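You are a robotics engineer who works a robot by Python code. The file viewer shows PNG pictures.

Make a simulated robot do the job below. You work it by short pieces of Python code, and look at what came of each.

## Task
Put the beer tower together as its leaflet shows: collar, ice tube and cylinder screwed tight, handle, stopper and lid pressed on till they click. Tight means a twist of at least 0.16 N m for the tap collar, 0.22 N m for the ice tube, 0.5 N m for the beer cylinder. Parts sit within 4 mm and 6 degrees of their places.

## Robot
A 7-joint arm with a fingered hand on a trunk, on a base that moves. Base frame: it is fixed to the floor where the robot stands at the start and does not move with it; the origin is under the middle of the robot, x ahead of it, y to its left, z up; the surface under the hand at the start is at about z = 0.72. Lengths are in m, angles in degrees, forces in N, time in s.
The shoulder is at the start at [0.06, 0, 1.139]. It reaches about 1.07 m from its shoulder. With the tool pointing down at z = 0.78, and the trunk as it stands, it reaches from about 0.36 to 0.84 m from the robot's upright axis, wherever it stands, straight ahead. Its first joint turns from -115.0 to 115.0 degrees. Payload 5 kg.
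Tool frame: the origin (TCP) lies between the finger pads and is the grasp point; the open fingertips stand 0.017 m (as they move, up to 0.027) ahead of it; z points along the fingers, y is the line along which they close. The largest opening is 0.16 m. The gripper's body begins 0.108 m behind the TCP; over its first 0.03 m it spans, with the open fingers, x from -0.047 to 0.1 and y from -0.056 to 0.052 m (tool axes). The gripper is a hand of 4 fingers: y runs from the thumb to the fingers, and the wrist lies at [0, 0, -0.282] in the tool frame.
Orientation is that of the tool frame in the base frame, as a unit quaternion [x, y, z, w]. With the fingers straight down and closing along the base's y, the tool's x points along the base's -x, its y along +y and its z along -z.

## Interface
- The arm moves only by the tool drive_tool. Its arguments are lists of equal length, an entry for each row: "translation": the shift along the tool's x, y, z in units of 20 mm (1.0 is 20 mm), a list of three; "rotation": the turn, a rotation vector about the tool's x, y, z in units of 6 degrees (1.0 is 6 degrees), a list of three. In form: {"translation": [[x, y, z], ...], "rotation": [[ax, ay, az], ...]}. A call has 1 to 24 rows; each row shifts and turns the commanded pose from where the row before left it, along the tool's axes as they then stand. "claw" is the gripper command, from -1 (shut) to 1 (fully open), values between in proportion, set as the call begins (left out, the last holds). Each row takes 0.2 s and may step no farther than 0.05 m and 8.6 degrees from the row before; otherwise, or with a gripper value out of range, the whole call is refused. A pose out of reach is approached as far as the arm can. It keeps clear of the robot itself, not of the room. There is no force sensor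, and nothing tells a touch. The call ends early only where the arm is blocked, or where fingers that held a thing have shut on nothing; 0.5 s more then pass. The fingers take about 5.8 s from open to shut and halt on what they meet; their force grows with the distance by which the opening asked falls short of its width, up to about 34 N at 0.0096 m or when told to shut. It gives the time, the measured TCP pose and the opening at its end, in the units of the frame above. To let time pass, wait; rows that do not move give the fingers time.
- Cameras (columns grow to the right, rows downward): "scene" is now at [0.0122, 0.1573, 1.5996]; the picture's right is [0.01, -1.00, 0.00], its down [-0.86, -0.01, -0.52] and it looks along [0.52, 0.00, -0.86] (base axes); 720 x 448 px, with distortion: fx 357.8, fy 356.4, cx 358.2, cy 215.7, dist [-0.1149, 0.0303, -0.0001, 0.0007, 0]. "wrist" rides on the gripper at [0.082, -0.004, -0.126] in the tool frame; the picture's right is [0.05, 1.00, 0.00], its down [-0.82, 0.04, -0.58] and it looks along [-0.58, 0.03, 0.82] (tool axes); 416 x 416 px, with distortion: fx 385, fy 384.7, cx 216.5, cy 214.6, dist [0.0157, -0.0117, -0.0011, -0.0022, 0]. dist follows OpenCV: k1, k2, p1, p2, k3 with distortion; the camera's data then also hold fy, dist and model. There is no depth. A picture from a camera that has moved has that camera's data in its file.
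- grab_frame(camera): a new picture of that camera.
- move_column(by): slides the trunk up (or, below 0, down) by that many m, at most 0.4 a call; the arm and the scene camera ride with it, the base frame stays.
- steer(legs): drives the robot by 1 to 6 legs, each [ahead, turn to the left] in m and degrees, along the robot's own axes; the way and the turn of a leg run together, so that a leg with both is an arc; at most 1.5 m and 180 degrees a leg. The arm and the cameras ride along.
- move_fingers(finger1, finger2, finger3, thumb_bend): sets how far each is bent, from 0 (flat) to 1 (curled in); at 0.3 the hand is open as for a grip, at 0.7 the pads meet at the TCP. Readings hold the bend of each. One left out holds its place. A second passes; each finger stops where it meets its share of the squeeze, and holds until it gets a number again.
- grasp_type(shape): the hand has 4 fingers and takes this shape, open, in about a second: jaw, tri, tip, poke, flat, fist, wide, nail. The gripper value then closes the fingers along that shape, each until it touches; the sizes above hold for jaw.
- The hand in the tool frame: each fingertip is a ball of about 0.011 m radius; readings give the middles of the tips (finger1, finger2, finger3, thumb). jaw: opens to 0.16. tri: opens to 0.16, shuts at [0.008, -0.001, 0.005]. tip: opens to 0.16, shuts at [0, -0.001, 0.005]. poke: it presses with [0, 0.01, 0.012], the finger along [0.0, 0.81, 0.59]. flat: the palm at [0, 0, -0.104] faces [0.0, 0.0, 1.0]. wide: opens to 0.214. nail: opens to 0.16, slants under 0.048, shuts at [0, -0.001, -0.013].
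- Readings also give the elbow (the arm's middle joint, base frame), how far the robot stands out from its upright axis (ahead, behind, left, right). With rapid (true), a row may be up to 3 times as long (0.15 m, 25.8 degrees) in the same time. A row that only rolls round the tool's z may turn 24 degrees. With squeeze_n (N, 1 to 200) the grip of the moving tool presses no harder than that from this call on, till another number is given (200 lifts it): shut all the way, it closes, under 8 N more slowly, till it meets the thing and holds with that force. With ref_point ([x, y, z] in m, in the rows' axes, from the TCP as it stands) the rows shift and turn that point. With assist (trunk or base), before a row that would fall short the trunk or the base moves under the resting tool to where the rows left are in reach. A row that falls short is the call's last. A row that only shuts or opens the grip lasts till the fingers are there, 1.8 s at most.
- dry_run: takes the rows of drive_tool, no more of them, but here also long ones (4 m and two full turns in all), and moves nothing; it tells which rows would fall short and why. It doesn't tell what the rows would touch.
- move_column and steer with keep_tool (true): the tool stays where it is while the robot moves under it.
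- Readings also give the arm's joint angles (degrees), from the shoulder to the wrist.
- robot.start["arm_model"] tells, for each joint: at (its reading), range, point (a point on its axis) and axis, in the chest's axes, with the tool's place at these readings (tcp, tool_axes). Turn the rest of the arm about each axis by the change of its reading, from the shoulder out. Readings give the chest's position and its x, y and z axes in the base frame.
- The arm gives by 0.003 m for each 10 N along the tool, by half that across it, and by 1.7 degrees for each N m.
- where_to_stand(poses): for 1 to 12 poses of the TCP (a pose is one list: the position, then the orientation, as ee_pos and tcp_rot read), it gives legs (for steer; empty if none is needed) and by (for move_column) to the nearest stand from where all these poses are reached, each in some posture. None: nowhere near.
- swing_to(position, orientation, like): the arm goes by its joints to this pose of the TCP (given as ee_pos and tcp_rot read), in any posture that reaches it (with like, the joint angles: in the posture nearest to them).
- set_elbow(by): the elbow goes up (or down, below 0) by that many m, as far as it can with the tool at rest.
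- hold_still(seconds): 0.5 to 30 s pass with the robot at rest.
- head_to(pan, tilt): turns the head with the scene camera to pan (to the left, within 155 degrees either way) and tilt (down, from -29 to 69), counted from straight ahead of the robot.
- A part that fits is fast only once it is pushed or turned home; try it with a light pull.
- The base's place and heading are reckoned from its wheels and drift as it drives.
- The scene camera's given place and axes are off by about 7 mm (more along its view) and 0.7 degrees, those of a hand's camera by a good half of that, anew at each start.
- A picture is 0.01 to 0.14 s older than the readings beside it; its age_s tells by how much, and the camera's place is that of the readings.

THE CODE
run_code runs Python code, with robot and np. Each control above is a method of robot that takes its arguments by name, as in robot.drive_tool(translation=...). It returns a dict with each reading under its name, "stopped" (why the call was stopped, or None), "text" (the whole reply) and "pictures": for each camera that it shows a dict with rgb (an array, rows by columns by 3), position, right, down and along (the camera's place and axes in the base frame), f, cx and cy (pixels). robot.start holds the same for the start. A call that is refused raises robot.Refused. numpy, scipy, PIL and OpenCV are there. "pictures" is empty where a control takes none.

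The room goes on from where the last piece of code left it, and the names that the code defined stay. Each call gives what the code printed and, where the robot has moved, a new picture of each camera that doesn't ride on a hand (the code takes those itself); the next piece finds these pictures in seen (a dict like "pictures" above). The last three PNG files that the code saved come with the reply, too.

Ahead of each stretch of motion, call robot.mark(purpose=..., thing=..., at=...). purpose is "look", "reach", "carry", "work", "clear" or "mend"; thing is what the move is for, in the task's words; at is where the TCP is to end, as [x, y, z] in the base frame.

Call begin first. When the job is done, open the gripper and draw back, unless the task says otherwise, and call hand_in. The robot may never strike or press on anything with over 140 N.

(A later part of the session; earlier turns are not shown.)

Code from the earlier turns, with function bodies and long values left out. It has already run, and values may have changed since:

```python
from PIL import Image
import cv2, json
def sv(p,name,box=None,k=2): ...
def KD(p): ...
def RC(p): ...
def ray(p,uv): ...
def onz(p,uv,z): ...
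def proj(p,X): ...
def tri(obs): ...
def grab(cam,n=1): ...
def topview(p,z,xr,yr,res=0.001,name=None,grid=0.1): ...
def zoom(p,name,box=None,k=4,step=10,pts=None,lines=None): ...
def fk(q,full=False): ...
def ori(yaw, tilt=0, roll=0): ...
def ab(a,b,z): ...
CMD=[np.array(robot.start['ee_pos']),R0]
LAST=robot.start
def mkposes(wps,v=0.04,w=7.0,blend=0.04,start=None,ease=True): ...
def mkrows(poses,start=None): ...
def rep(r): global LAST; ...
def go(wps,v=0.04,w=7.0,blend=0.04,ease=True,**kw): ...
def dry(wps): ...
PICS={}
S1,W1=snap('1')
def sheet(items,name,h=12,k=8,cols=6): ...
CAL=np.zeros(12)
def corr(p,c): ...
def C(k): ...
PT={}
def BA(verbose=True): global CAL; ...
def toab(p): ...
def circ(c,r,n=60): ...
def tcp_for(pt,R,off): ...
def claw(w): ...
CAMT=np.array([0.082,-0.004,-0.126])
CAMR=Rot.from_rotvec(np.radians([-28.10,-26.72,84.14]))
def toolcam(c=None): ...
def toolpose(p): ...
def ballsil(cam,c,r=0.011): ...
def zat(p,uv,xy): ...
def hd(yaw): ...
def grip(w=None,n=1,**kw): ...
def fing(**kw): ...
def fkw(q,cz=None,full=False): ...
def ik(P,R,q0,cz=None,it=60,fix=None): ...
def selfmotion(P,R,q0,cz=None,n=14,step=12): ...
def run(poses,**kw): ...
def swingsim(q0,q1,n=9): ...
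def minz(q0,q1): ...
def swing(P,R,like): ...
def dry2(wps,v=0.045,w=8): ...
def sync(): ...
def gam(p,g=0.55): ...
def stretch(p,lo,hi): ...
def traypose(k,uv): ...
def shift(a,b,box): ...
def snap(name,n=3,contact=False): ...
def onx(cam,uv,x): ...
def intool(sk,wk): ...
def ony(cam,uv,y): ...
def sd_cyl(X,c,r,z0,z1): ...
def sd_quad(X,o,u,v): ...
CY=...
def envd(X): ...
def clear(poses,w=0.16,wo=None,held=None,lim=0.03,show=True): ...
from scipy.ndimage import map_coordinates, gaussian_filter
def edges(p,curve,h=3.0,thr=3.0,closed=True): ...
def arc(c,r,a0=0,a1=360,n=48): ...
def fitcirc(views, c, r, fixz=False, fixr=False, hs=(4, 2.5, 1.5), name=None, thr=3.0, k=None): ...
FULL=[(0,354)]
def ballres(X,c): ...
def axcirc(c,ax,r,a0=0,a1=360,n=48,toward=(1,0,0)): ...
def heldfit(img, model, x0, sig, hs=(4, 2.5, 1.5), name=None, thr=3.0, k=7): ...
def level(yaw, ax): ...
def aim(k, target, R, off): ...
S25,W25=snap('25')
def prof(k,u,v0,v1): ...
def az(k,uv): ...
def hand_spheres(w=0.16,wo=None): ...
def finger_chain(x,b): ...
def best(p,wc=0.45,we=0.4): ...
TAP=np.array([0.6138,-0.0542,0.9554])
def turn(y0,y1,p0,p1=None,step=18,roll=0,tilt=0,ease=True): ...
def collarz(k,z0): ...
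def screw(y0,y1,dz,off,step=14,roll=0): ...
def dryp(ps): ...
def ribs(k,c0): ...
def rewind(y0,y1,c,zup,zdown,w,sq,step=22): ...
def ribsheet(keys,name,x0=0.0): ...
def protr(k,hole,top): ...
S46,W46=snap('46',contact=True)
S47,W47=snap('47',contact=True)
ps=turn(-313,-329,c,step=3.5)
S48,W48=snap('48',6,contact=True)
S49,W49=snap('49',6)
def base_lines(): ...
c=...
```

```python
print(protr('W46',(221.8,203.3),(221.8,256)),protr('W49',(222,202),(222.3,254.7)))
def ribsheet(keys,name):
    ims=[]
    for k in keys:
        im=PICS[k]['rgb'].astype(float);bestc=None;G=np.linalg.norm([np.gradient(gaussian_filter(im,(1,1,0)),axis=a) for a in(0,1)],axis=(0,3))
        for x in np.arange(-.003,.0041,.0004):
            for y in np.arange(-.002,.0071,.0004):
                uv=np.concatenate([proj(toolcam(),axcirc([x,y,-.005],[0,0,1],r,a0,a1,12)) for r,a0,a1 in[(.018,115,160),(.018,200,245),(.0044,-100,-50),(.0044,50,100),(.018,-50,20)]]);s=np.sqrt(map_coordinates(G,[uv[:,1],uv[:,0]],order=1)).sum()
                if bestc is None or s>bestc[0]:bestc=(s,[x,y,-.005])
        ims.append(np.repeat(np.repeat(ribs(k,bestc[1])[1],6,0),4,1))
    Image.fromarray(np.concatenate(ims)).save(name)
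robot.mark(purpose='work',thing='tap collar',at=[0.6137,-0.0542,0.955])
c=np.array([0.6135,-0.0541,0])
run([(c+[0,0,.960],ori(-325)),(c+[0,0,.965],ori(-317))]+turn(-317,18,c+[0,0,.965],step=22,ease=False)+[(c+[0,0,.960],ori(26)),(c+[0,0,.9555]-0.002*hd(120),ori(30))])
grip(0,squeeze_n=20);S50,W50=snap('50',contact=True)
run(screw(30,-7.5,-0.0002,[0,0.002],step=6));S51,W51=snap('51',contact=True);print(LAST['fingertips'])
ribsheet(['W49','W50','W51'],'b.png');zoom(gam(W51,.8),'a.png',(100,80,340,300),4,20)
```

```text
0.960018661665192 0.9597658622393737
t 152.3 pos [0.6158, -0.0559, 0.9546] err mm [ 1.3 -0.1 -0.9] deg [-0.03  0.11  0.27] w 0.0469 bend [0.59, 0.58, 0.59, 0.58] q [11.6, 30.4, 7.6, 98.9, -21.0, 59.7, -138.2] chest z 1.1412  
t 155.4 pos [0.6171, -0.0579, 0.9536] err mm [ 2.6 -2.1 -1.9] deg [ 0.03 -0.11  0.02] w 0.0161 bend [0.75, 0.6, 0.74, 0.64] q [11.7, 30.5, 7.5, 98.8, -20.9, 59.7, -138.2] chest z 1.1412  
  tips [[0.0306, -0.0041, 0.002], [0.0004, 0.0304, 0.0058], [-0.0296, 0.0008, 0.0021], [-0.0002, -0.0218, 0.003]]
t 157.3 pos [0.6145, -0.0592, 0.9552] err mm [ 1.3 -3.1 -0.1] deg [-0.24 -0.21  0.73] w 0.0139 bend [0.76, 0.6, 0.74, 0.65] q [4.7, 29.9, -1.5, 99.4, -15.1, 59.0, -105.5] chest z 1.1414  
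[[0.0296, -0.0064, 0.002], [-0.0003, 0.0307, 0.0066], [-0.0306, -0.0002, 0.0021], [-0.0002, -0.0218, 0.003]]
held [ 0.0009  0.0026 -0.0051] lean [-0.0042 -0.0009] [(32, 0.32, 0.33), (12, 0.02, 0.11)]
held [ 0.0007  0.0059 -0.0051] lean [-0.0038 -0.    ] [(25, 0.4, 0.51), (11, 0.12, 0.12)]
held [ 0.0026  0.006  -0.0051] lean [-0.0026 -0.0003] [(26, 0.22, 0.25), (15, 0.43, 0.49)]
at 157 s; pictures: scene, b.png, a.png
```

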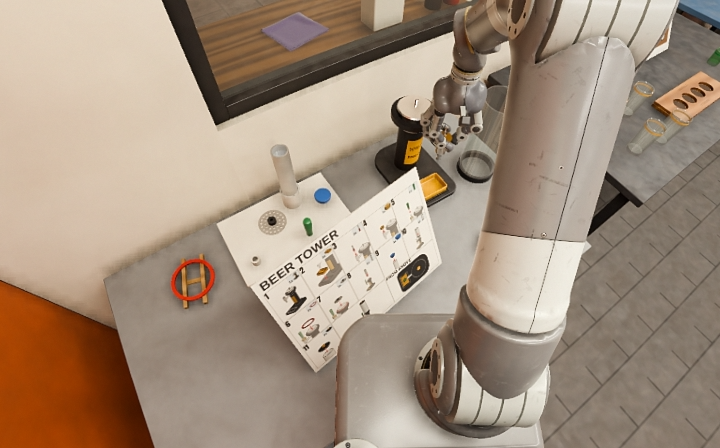

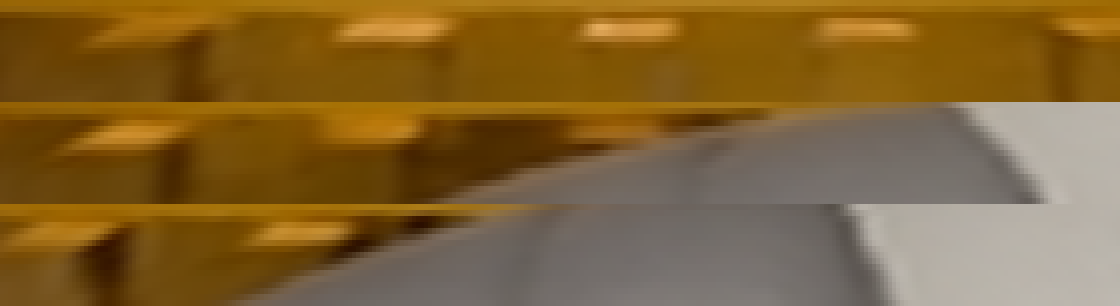

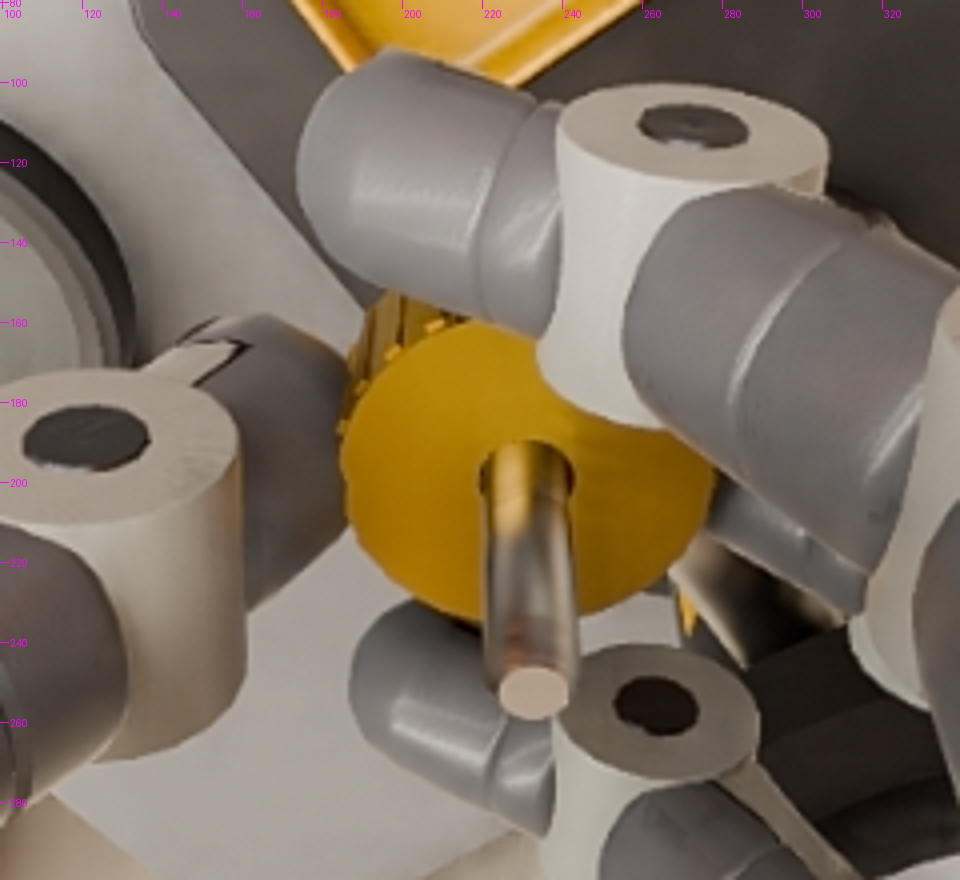

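```python
robot.mark(purpose='clear',thing='tap collar',at=[0.61,-0.054,1.04])
grip(0.048);S52,W52=snap('52',6)
for k in('W50','W51','W52'):
    P,R=toolpose(PICS[k]['raw']);c=PICS[k]['cmd'];print(k,np.round(np.degrees((R*c[1].inv()).as_rotvec()),2),PICS[k]['read']['joint angles'])
ribsheet(['W50','W51','W52'],'b.png');zoom(gam(W51,.8),'a.png',None,2.4,50,lines=[proj(C('W51'),l) for l in base_lines()]);zoom(gam(W52,.8),'c.png',None,2.4,50,lines=[proj(C('W52'),l) for l in base_lines()])
print(shift(S25,S52,(372,135,415,170)),shift(S25,S52,(170,250,215,310)))
```

```text
t 158.8 pos [0.615, -0.0552, 0.9547] err mm [ 1.8  0.9 -0.6] deg [-0.01 -0.11  0.39] w 0.0501 bend [0.58, 0.57, 0.58, 0.57] q [4.5, 29.9, -1.5, 99.4, -15.0, 59.1, -105.1] chest z 1.1414  
  tips [[0.0303, 0.0351, 0.0067], [-0.0005, 0.0368, 0.0061], [-0.0297, 0.034, 0.0057], [0.0003, -0.0372, 0.0045]]
W50 [-0.    0.02  0.14] [11.7, 30.5, 7.5, 98.8, -20.9, 59.7, -138.2]
W51 [-0.11 -0.24  0.81] [4.7, 29.9, -1.5, 99.4, -15.1, 59.0, -105.5]
W52 [-0.11 -0.14  0.5 ] [4.5, 29.9, -1.5, 99.4, -15.0, 59.1, -105.1]
held [ 0.0007  0.0059 -0.0051] lean [-0.0038 -0.    ] [(25, 0.4, 0.51), (11, 0.12, 0.12)]
held [ 0.0026  0.006  -0.0051] lean [-0.0026 -0.0003] [(26, 0.22, 0.25), (15, 0.43, 0.49)]
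held [ 0.0022  0.0027 -0.0051] lean [-0.003  -0.0011] [(34, 0.2, 0.23), (11, 0.22, 0.22)]
(array([0.05, 0.22], dtype=float32), 0.992) (array([0.07, 0.02], dtype=float32), 0.987)
at 159 s; pictures: scene, b.png, a.png, c.png
```

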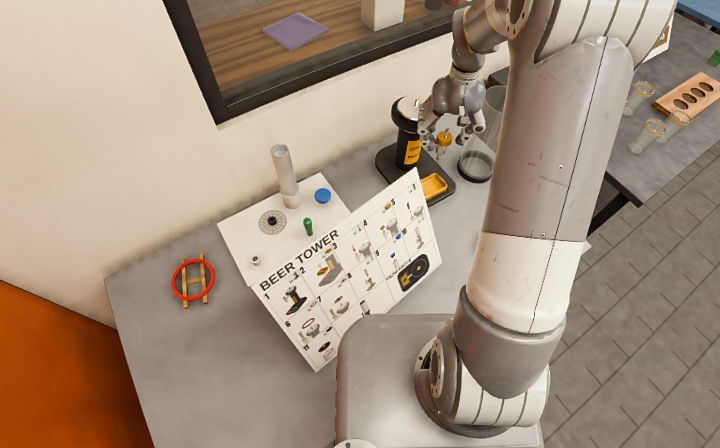

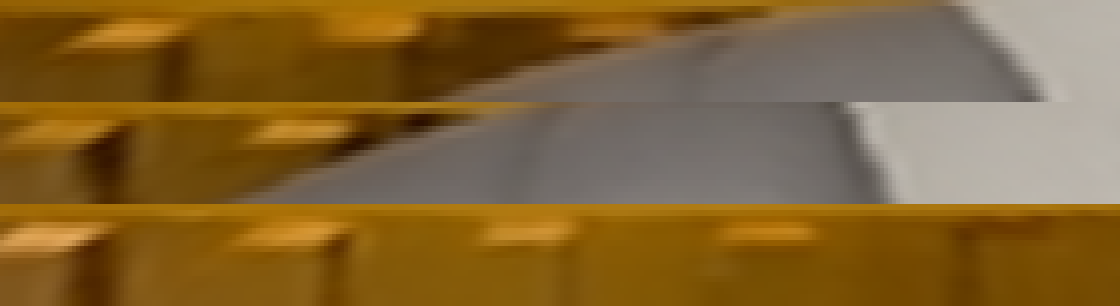

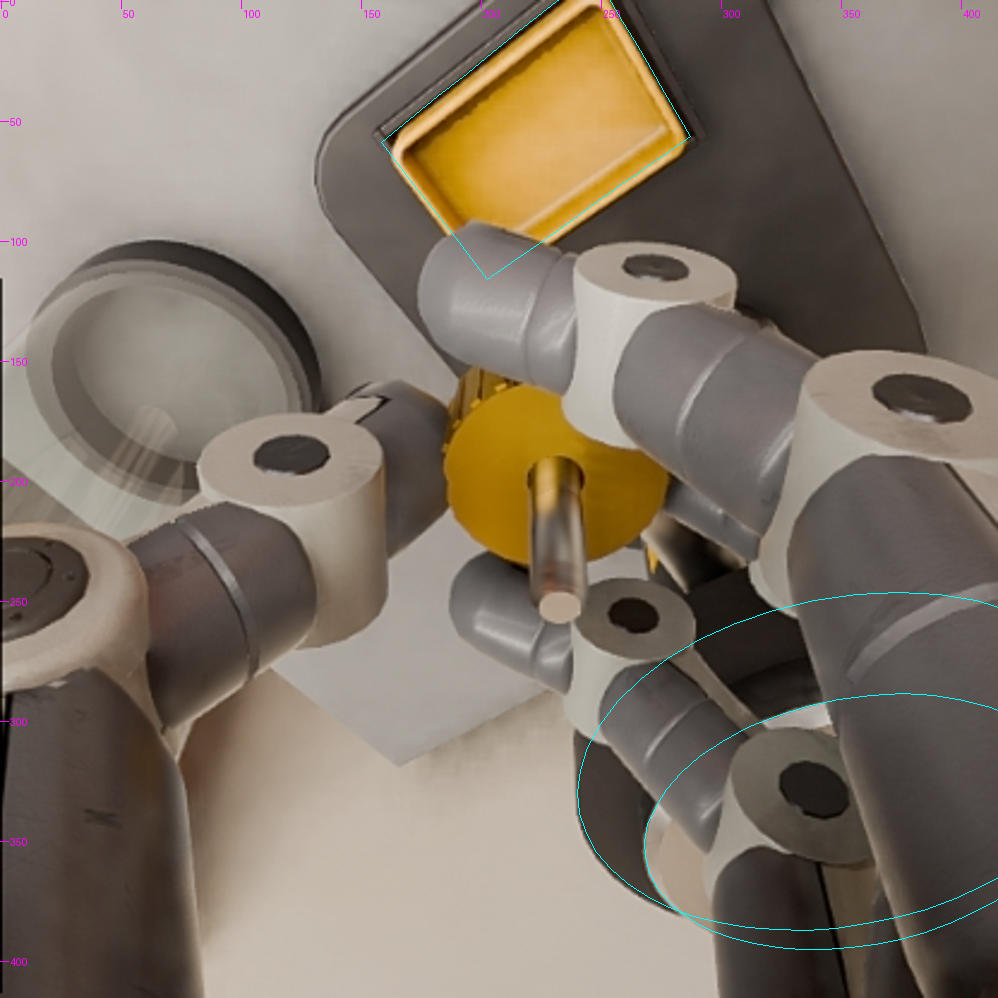

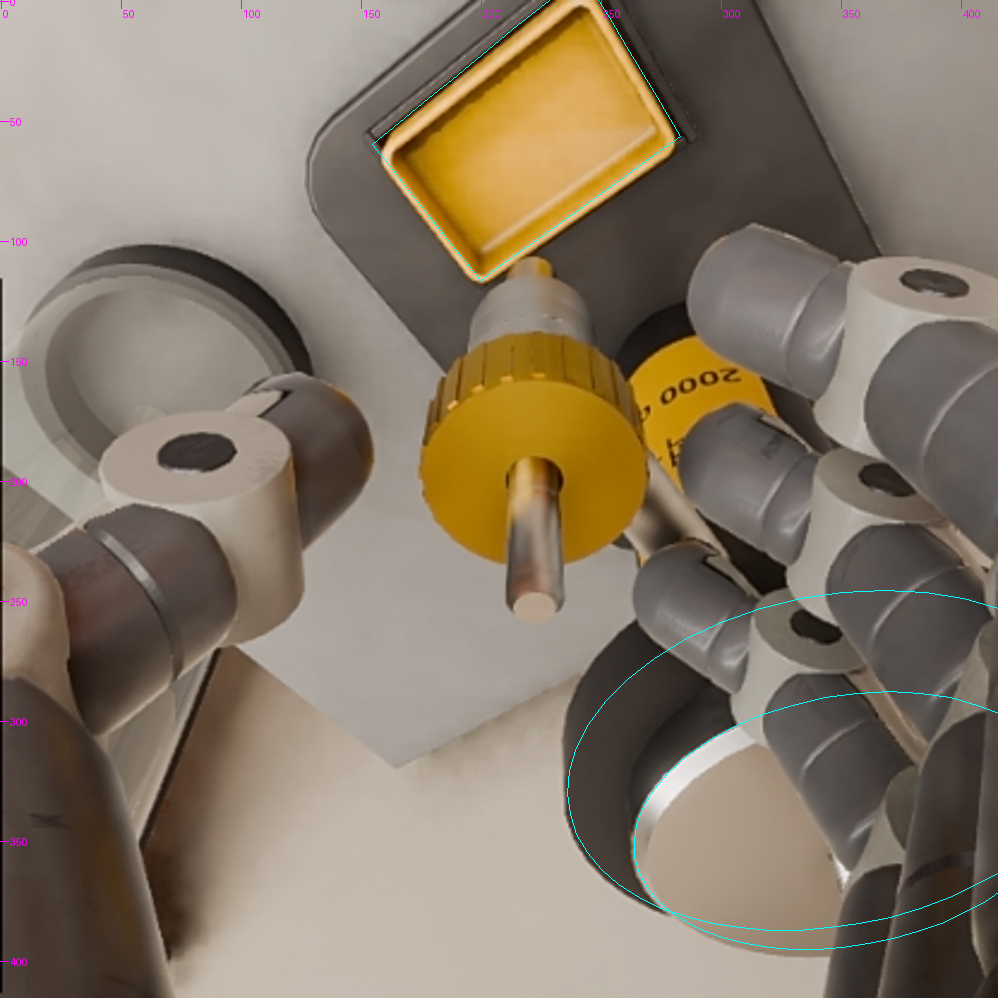

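```python
robot.mark(purpose='work',thing='tap collar',at=[0.6137,-0.0542,0.955])
p=CMD[0]+CMD[1].apply([0.0012,0.0022,0])
r=run([(p,CMD[1])]*6,claw=claw(0.024),squeeze_n=22);print(r['fingertips']);S53,W53=snap('53',contact=True)
run(screw(-7.5,-60,-0.0002,[0,0.0005],step=7));S54,W54=snap('54',contact=True);print(LAST['fingertips'])
def yawerr(*ks):
    for k in ks:
        P,R=toolpose(PICS[k]['raw']);c=PICS[k]['cmd'];print(k,np.round(np.degrees((R*c[1].inv()).as_rotvec()),2),PICS[k]['read']['joint angles'])
yawerr('W53','W54');ribsheet(['W52','W53','W54'],'b.png');zoom(gam(W54,.8),'a.png',(100,80,340,300),4,20)
```

```text
t 160.5 pos [0.6136, -0.0547, 0.9549] err mm [ 1.3 -1.  -0.4] deg [-0.01 -0.11  0.39] w 0.025 bend [0.69, 0.61, 0.68, 0.63] q [4.5, 29.8, -1.5, 99.6, -15.0, 59.0, -105.0] chest z 1.1397  
[[0.0297, 0.0147, 0.0044], [-0.0001, 0.0282, 0.0064], [-0.0302, 0.0159, 0.0039], [0.0001, -0.0252, 0.0042]]
t 163.0 pos [0.6121, -0.0563, 0.9541] err mm [ 0.1 -2.8 -1. ] deg [-0.14  0.21  0.25] w 0.0259 bend [0.67, 0.62, 0.67, 0.63] q [-4.2, 30.5, -12.6, 99.5, -8.2, 59.8, -58.0] chest z 1.1396  
[[0.0306, 0.0184, 0.0045], [0.0004, 0.0259, 0.0071], [-0.0299, 0.0182, 0.0049], [-0.0005, -0.0275, 0.0041]]
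W53 [-0.2  -0.09  0.38] [4.5, 29.8, -1.5, 99.6, -15.0, 59.0, -105.0]
W54 [-0.16  0.19  0.32] [-4.2, 30.5, -12.6, 99.5, -8.2, 59.8, -58.0]
held [ 0.0022  0.0027 -0.0051] lean [-0.003  -0.0011] [(34, 0.2, 0.23), (11, 0.22, 0.22)]
held [ 0.0009  0.0029 -0.0052] lean [-0.0052  0.0004] [(36, 0.27, 0.27), (10, 0.17, 0.17)]
held [ 0.0021  0.0012 -0.0051] lean [-0.0037 -0.002 ] [(33, 0.27, 0.31), (16, 0.38, 0.38)]
at 163 s; pictures: scene, b.png, a.png
```

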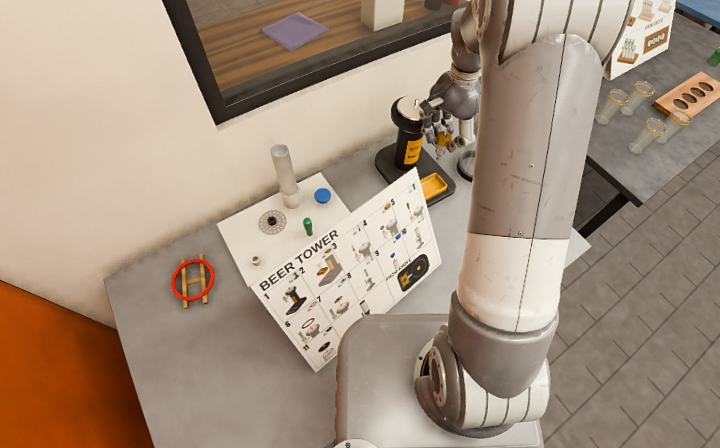

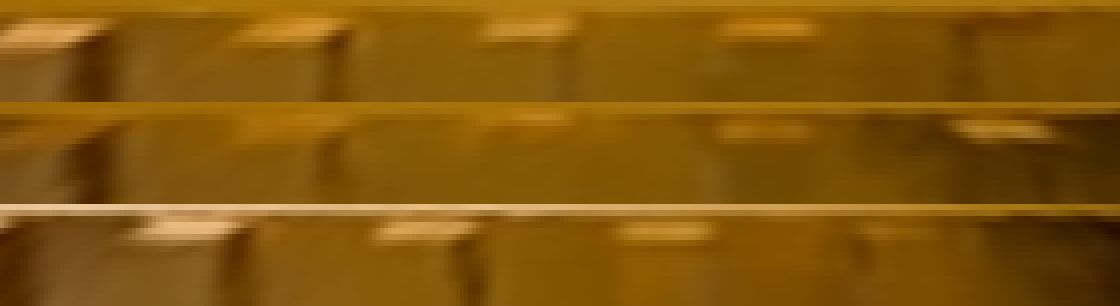

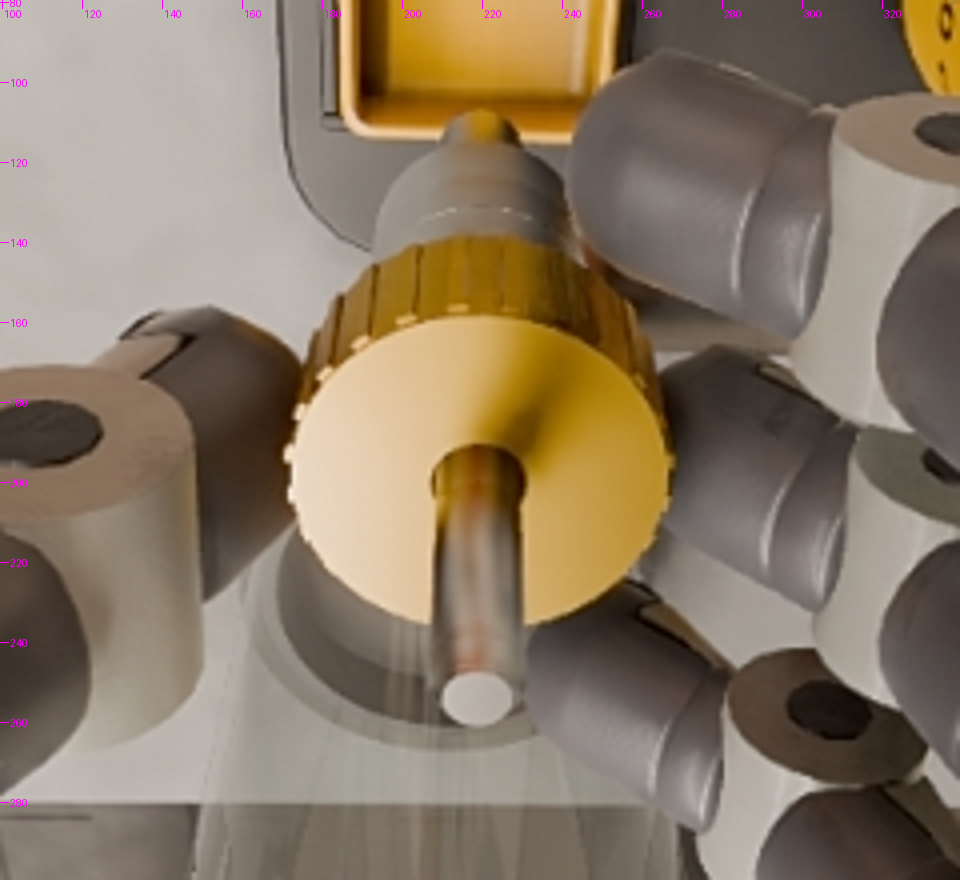

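```python
FCc=np.mean([PT[n] for n in('fNR','fNL','fFL','fFR')],0);uu=hd(32.3);vv=hd(122.3)
def cmdcam(k):
    p=PICS[k];c=p['cmd'];P,_=toolpose(p);q=dict(p);q['position']=P+c[1].apply(CAMT);q['right'],q['down'],q['along']=(c[1]*CAMR).as_matrix().T;return corr(q,CAL[:6])
def rect(k,z=0.757,res=0.0005,h=0.06):
    s=np.arange(-h,h,res);U,V=np.meshgrid(s,s,indexing='ij');X=FCc*[1,1,0]+U.reshape(-1,1)*uu+V.reshape(-1,1)*vv+[0,0,z];uv=proj(cmdcam(k),X).reshape(U.shape+(2,)).astype(np.float32)
    im=cv2.remap(PICS[k]['rgb'],uv[...,0],uv[...,1],cv2.INTER_CUBIC).astype(np.float32);m=(uv[...,1]>2)&(uv[...,1]<86)&(uv[...,0]>2)&(uv[...,0]<413);return im,m
def trayyaw(k):
    im,m=rect(k);g=gaussian_filter(im[...,0]-im[...,2],1.0);pts=[]
    for side in range(4):
        G=np.rot90(g,side);M=np.rot90(m,side);half,L=((0.029,0.036) if side%2==0 else (0.043,0.022));i0=int(round((0.06+half)/0.0005));row=[]
        for j in range(int((0.06-L)/.0005),int((0.06+L)/.0005)):
            if not M[i0-8:i0+9,j].all():continue
            d=-np.gradient(G[i0-8:i0+9,j]);a=d.argmax()
            if 0<a<16:row.append((j,a+0.5*(d[a-1]-d[a+1])/(d[a-1]-2*d[a]+d[a+1])))
        if len(row)>50:row=np.array(row);pts.append((side,len(row),round(float(np.degrees(np.arctan(np.polyfit(row[:,0],row[:,1],1)[0]))),2)))
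    return pts
for k in['W35','W36','W38','W39','W40','W42','W43','W46','W47','W48','W49','W50','W51','W52','W53','W54']:
    r=trayyaw(k);print(k,round(np.degrees(np.arctan2(*PICS[k]['cmd'][1].apply([0,1,0])[[1,0]]))-90),r,round(np.average([x[2] for x in r],weights=[x[1]**3 for x in r]),2) if r else '')
print(protr('W54',(218.8,200.3),(218.6,254)),protr('W52',(222.3,199.5),(222.8,253)))
```

```text
W35 55 [(0, 96, -1.54), (1, 81, 0.38), (2, 107, 0.63), (3, 76, 0.32)] -0.08
W36 55 [(1, 87, 0.05), (2, 134, 0.28)] 0.23
W38 88 [(0, 78, 0.05), (1, 54, -0.01), (2, 133, 0.2)] 0.17
W39 38 [(1, 87, 0.04), (2, 144, 0.2), (3, 68, 0.19)] 0.17
W40 62 [(1, 82, -0.07), (2, 124, 0.18)] 0.12
W42 78 [(0, 66, 0.46), (1, 66, 0.13), (2, 129, 0.41)] 0.39
W43 60 [(1, 87, -0.07), (2, 137, 0.22)] 0.16
W46 54 [(1, 87, 0.6), (2, 137, 0.73)] 0.7
W47 47 [(1, 87, 0.28), (2, 144, 0.44), (3, 52, 0.42)] 0.41
W48 31 [(1, 86, 0.53), (2, 144, 0.39), (3, 80, 0.19)] 0.39
W49 31 [(1, 83, -0.01), (2, 144, 0.3), (3, 77, 0.46)] 0.27
W50 30 [(1, 82, 0.56), (2, 144, 0.34), (3, 78, 0.43)] 0.38
W51 -7 [(2, 128, 1.44), (3, 82, 1.65)] 1.48
W52 -7 [(2, 127, 1.12), (3, 81, 1.17)] 1.13
W53 -7 [(2, 131, 1.08), (3, 84, 1.21)] 1.11
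W54 -60 [(0, 106, 1.0), (2, 107, 1.12)] 1.06
0.9593169488043766 0.958910179520043
at 163 s; pictures: none, as the robot has not moved
```

```python
for k in['W16','W21','W22','W24','W25','W37','W41','W44','W45']:
    r=trayyaw(k);print(k,round(np.degrees(np.arctan2(*PICS[k]['cmd'][1].apply([0,1,0])[[1,0]]))-90),r)
for s in('S37','S44','S49','S50','S51','S52','S53','S54'):print(s,shift(S25,PICS[s],(423,170,458,207)),shift(S25,PICS[s],(372,140,400,182)),shift(S25,PICS[s],(350,205,440,280)))
zoom(gam(W54,.8),'a.png',None,2.4,50,lines=[proj(C('W54'),l) for l in base_lines()])
```

```text
W16 10 [(2, 144, 0.01), (3, 86, 0.18)]
W21 8 [(0, 98, 3.89), (1, 81, -0.37), (2, 118, 0.34), (3, 87, 0.34)]
W22 8 [(0, 90, 0.65), (1, 78, 0.33), (2, 103, 0.43), (3, 85, 0.2)]
W24 8 [(0, 63, 0.46), (1, 67, 0.12), (2, 118, 0.39), (3, 87, 0.28)]
W25 8 [(0, 92, 3.07), (1, 87, 0.45), (2, 117, 0.37), (3, 87, 0.21)]
W37 -105 [(0, 131, 0.15), (2, 60, -1.53), (3, 73, 0.2)]
W41 -110 [(0, 127, 0.5), (2, 55, -0.57), (3, 76, 0.26)]
W44 -112 [(0, 136, 0.86), (3, 85, 0.62)]
W45 -209 [(0, 137, 0.24), (1, 63, 0.1), (2, 71, 0.37)]
S37 (array([-0.15,  0.13], dtype=float32), 0.988) (array([-0.06,  0.14], dtype=float32), 0.993) (array([-0.14,  0.04], dtype=float32), 0.995)
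S44 (array([-0.05, -0.01], dtype=float32), 0.997) (array([-0.02,  0.07], dtype=float32), 0.995) (array([ 0.02, -0.05], dtype=float32), 0.999)
S49 (array([ 0.14, -0.04], dtype=float32), 0.955) None None
S50 (array([-0.18,  0.1 ], dtype=float32), 0.986) (array([-0.11,  0.13], dtype=float32), 0.989) (array([-0.18,  0.18], dtype=float32), 0.989)
S51 (array([-0.34,  0.44], dtype=float32), 0.938) (array([-0.21,  0.21], dtype=float32), 0.979) (array([-0.26,  0.11], dtype=float32), 0.982)
S52 (array([-0.1 ,  0.47], dtype=float32), 0.952) (array([0.06, 0.23], dtype=float32), 0.986) (array([-0.02,  0.09], dtype=float32), 0.999)
S53 (array([-0.27,  0.43], dtype=float32), 0.943) (array([-0.15,  0.2 ], dtype=float32), 0.982) (array([-0.17,  0.09], dtype=float32), 0.991)
S54 (array([-0.31,  0.43], dtype=float32), 0.935) (array([-0.19,  0.21], dtype=float32), 0.981) (array([-0.25,  0.11], dtype=float32), 0.988)
at 163 s; pictures: a.png
```

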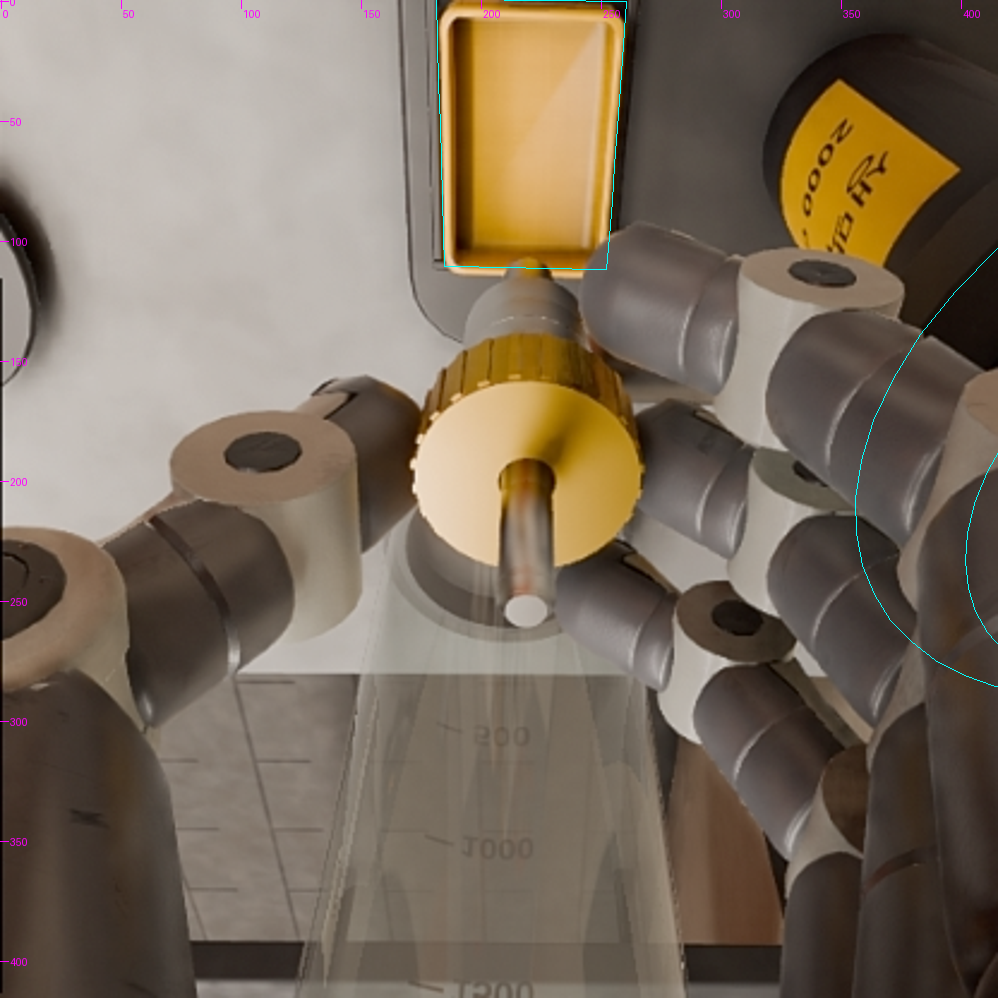

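```python
run(screw(-60,-66,0,[0,0.0005],step=3));S55,W55=snap('55',contact=True);print(LAST['fingertips'])
yawerr('W54','W55');print(trayyaw('W54'),trayyaw('W55'));ribsheet(['W54','W55'],'b.png')
```

```text
t 163.9 pos [0.6123, -0.0542, 0.9547] err mm [ 0.4 -0.7 -0.4] deg [ 0.28  0.23 -0.01] w 0.0258 bend [0.67, 0.62, 0.67, 0.63] q [-5.0, 30.5, -13.8, 99.6, -6.9, 59.7, -52.7] chest z 1.1397  
[[0.0306, 0.0184, 0.0045], [-0.0002, 0.0271, 0.006], [-0.0299, 0.0182, 0.0049], [-0.0005, -0.0275, 0.0041]]
W54 [-0.16  0.19  0.32] [-4.2, 30.5, -12.6, 99.5, -8.2, 59.8, -58.0]
W55 [0.07 0.13 0.12] [-5.0, 30.5, -13.8, 99.6, -6.9, 59.7, -52.7]
[(0, 106, 1.0), (2, 107, 1.12)] [(0, 109, 0.61), (2, 98, 0.84)]
held [ 0.0021  0.0012 -0.0051] lean [-0.0037 -0.002 ] [(33, 0.27, 0.31), (16, 0.38, 0.38)]
held [ 0.0008  0.0011 -0.005 ] lean [0.0002 0.0009] [(25, -0.01, 0.15), (20, 0.41, 0.41)]
at 164 s; pictures: scene, b.png
```

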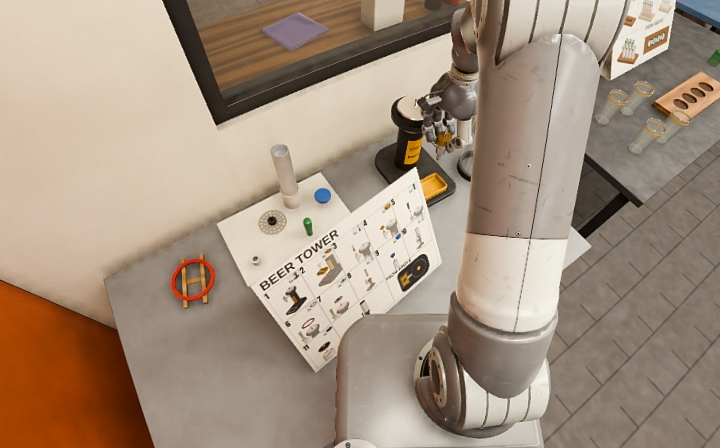

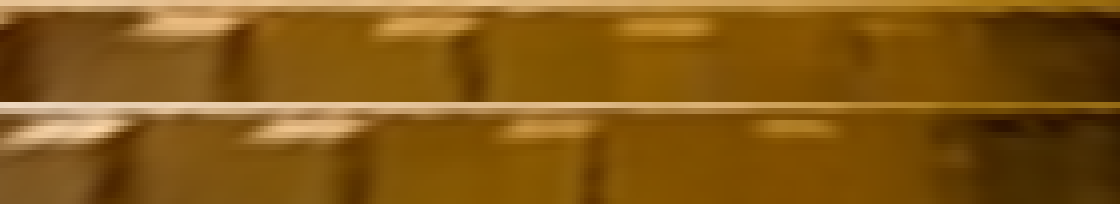

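```python
robot.mark(purpose='clear',thing='tap collar',at=[0.612,-0.054,1.04])
grip(0.046,squeeze_n=12);S56,W56=snap('56')
CY['collar']=(TAP[:2],.018,.942,.96)
H=np.array([0.4655,0.2868,0.728]);robot.mark(purpose='reach',thing='tap handle',at=[0.4655,0.2868,0.78])
wps=[([0.6125,-0.054,1.03],ori(-60)),([0.60,0.0,1.055],ori(-45)),([0.50,0.24,1.04],ori(10)),([H[0]+0.005,H[1],0.97],ori(20)),([H[0],H[1],0.85],ori(20))]
clear(mkposes(wps,0.035,7,0.02),0.046)
if dry2(wps):
    go(wps,0.035,7,0.02);print(LAST['fingertips'])
    S57,W57=snap('57'); zoom(W57,'a.png',None,2.5,50,pts=proj(C('W57'),[H,H+[0,0,0.07]]));zoom(W57,'b.png',(170,70,260,190),9);zoom(W1,'c.png',(155,75,210,135),14)
```

```text
t 165.1 pos [0.6133, -0.0528, 0.9559] err mm [1.4 0.7 0.8] deg [ 0.25 -0.03 -0.01] w 0.0448 bend [0.59, 0.58, 0.59, 0.59] q [-5.1, 30.5, -13.7, 99.5, -6.9, 59.7, -52.6] chest z 1.1397  
  tips [[0.0303, 0.0325, 0.0059], [-0.0002, 0.0334, 0.0075], [-0.03, 0.0339, 0.0055], [0.0001, -0.0361, 0.0051]]
clear: {'head': (17, 0, [0, 39, 0]), 'boss': (17, 0, [0, 50, -13]), 'tap': (9, 0, [0, 34, 6]), 'stem': (17, 0, [0, 34, 6]), 'collar': (3, 0, [0, 34, 6])}
16 rows: every row is in reach
fingertips at the last pose, as now bent (base frame): [[0.426, 0.307, 0.843], [0.454, 0.318, 0.842], [0.483, 0.328, 0.843], [0.478, 0.252, 0.844]]
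t 169.6 pos [0.4659, 0.2875, 0.8483] err mm [ 0.4  0.7 -1.7] deg [ 0.13 -0.09 -0.08] w 0.0446 bend [0.59, 0.58, 0.59, 0.59] q [-28.5, 34.2, 8.0, 113.0, -18.0, 38.6, -77.9] chest z 1.1395  
[[0.0303, 0.0325, 0.0059], [-0.0002, 0.0334, 0.0075], [-0.03, 0.0339, 0.0055], [0.0, -0.0357, 0.0043]]
at 170 s; pictures: scene, a.png, b.png, c.png
```

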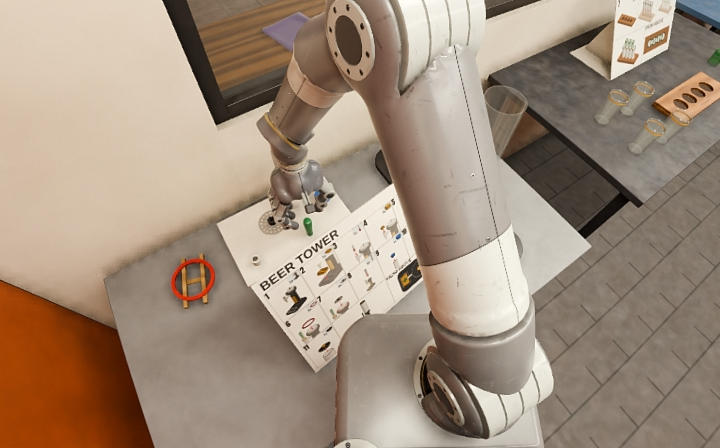

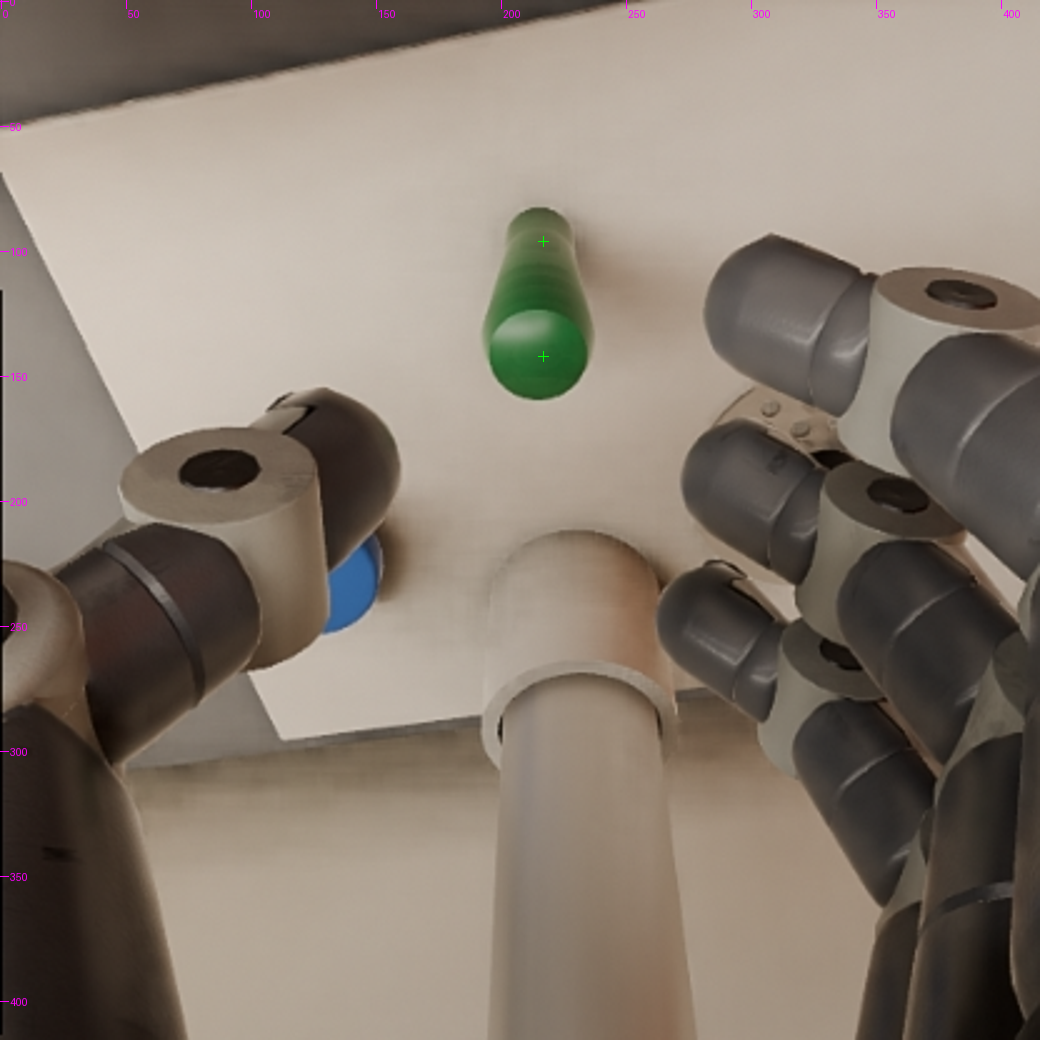

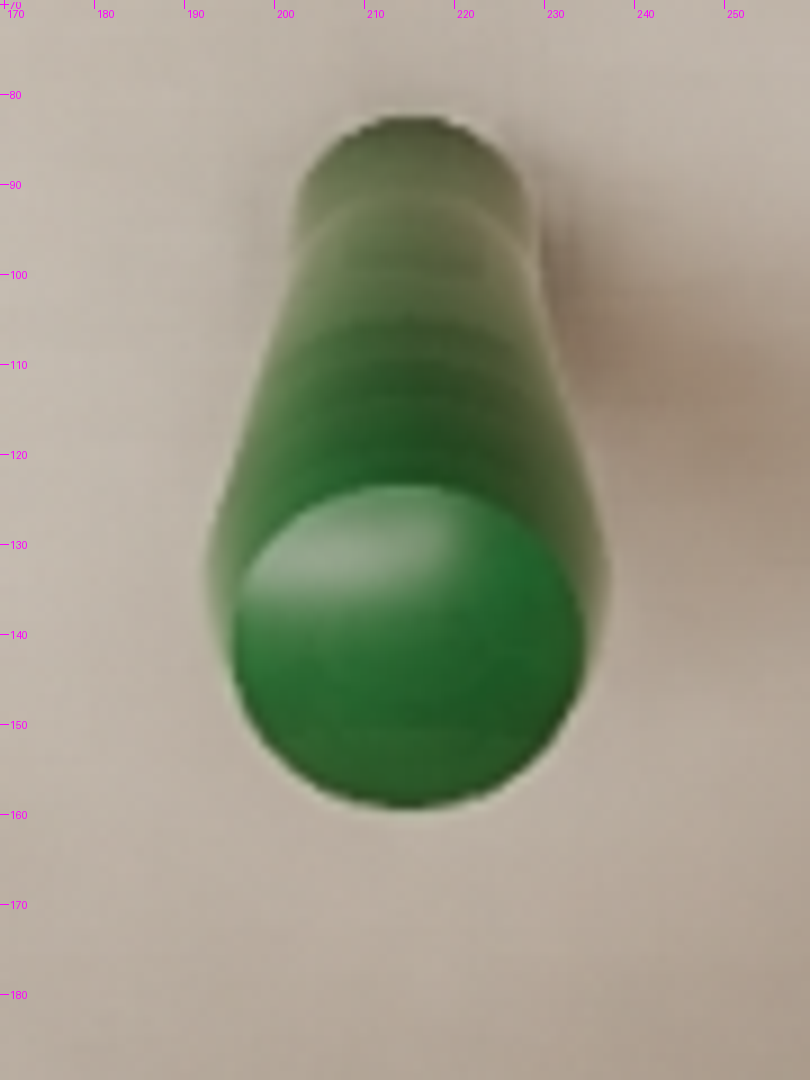

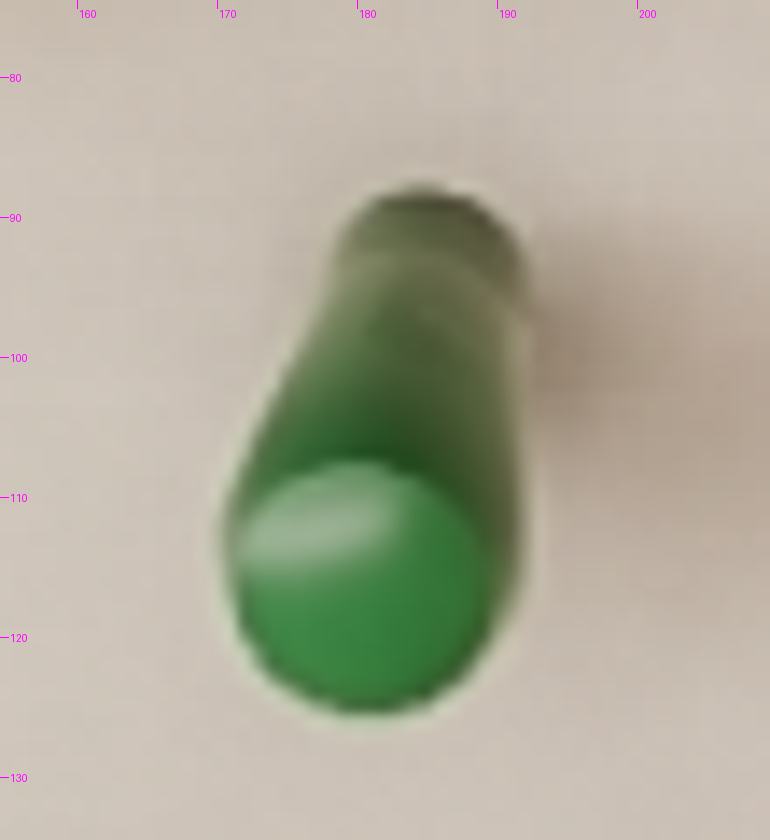

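```python
hb=fitcirc([('W57',[(-75,75)])],onz(C('W57'),(215.3,95),0.728),0.008,fixz=True,hs=(2,1.5))
z_=zat(C('W57'),(215,141.3),hb);print(z_,tri([(C('W57'),(215,141.3)),(C('W1'),(180.5,116.4)),(C('S0'),(306.6,220.4))]))
ht=fitcirc([('W57',FULL)],z_,0.0098,fixz=True,hs=(2,1.5));print('socket top',zat(C('W57'),(215.3,104),hb))
CY.pop('handle',None)
Hg=np.array([hb[0],hb[1],0.772]);Rh=ori(20,0,2.5);Ph=tcp_for(Hg,Rh,[0,0,0.0055])
go([(Ph,Rh)],v=0.02,claw=claw(0.034))
S58,W58=snap('58');a=fitcirc([('W58',FULL)],ht[:3],ht[3],fixz=True);b=fitcirc([('W58',[(-75,75)])],hb[:3],hb[3],fixz=True,fixr=True);P,R=toolpose(W58);print(R.inv().apply([a[0],a[1],0.772]-P),R.inv().apply([b[0],b[1],0.772]-P),LAST['fingertips'])
zoom(W58,'a.png',(130,80,310,260),5,20,lines=[proj(C('W58'),arc(x[:3],x[3])) for x in(a,b)])
```

```text
circle [0.4658 0.2857 0.728  0.0087] n [25] med 0.06
[0.4658 0.2859 0.7974] (array([0.4651, 0.2861, 0.7991]), [array([0.8, 0.5]), array([-0.6,  0.3]), array([-0. ,  0.2])])
circle [0.4661 0.286  0.7974 0.01  ] n [58] med 0.1
socket top [0.4658 0.2858 0.7432]
t 171.2 pos [0.4671, 0.2851, 0.777] err mm [ 1.2 -0.4 -0.5] deg [ 0.   -0.33  0.27] w 0.0346 bend [0.61, 0.61, 0.61, 0.62] q [-26.2, 42.8, 8.9, 112.6, -16.2, 28.3, -76.6] chest z 1.1395  
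circle [0.4658 0.2865 0.7974 0.01  ] n [54] med 0.08
circle [0.4655 0.2864 0.728  0.0087] n [25] med 0.11
[0.0001 0.0012 0.0054] [0.0004 0.0011 0.0054] [[0.0303, 0.0282, 0.0057], [0.0, 0.0276, 0.006], [-0.0296, 0.0288, 0.0066], [-0.0004, -0.03, 0.0033]]
at 171 s; pictures: scene, a.png
```

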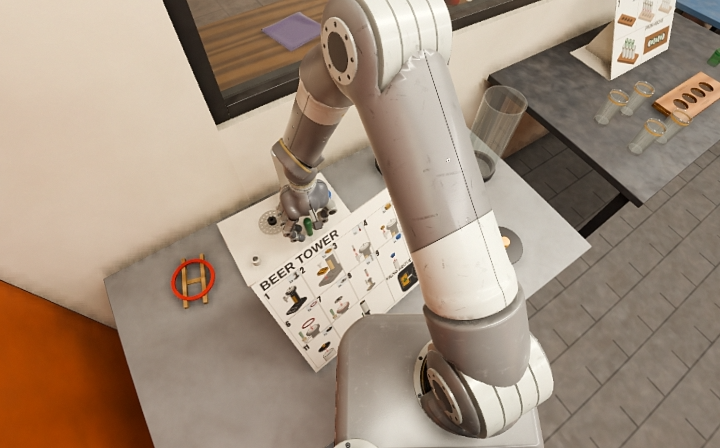

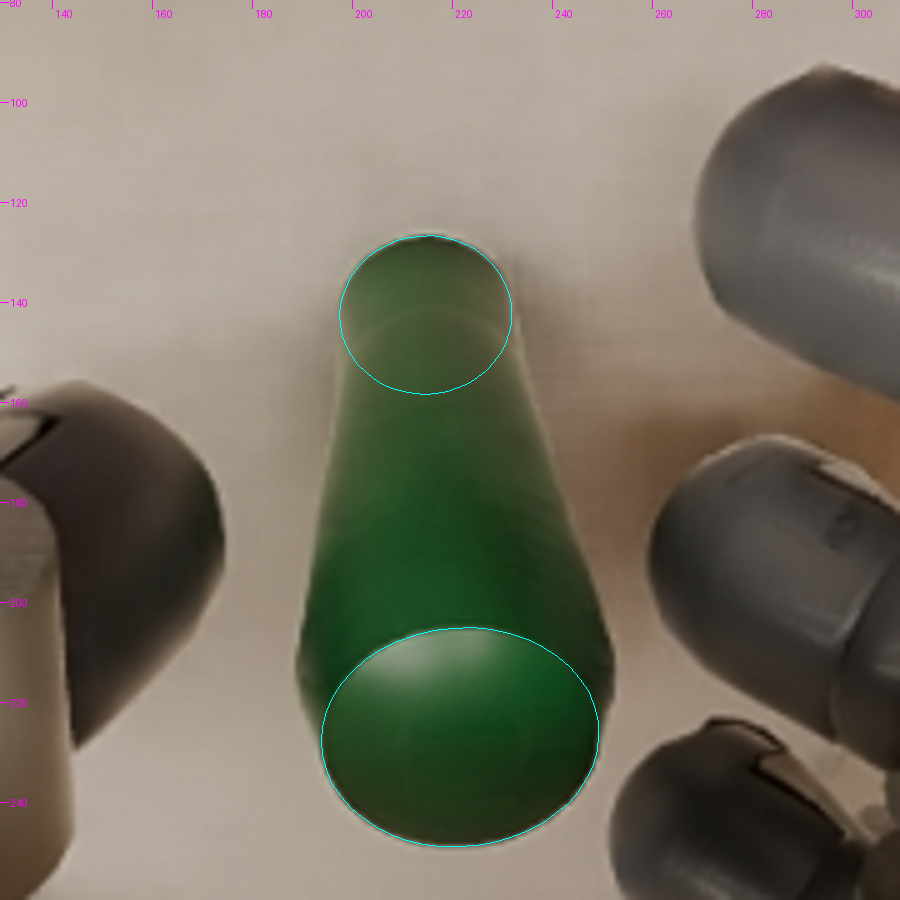

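```python
fing(finger2=0.663,thumb_bend=0.673)
S59,W59=snap('59');zoom(W59,'b.png',(130,80,310,260),4,20)
robot.mark(purpose='carry',thing='tap handle',at=[0.6135,-0.054,1.025])
go([(Ph+[0,0,0.05],Rh)],v=0.014);print(LAST['fingertips'])
S60,W60=snap('60')
HM=[(0,.0100,[(0,354)]),(.0694,.0087,[(-75,75)])]
ho,ha=heldfit(W60,HM,[0,0.002,-0.020,0,-0.04],[.003,.003,.001,.05,.05],hs=(7,4,2,1.5),name='a.png')
```

```text
t 172.5 pos [0.4671, 0.2855, 0.7767] err mm [ 1.2 -0.  -0.8] deg [ 0.   -0.33  0.27] w 0.0413 bend [0.61, 0.65, 0.61, 0.67] q [-26.2, 42.8, 8.9, 112.5, -16.2, 28.3, -76.6] chest z 1.1394  
  tips [[0.0303, 0.0282, 0.0057], [-0.0004, 0.0197, 0.0073], [-0.0296, 0.0288, 0.0066], [0.0002, -0.0196, 0.0045]]
t 174.2 pos [0.4666, 0.2869, 0.8262] err mm [ 0.7  1.4 -1.3] deg [0.04 0.14 0.17] w 0.04 bend [0.61, 0.64, 0.61, 0.67] q [-25.6, 36.8, 9.6, 113.3, -15.1, 34.7, -80.4] chest z 1.1396  
[[0.0303, 0.0282, 0.0057], [0.0001, 0.0213, 0.0068], [-0.0296, 0.0288, 0.0066], [0.0001, -0.0179, 0.0032]]
held [ 0.0001  0.0059 -0.0208] lean [ 0.4801 -5.5638] [(67, 0.04, 0.12), (30, 0.05, 0.12)]
at 174 s; pictures: scene, b.png, a.png
```

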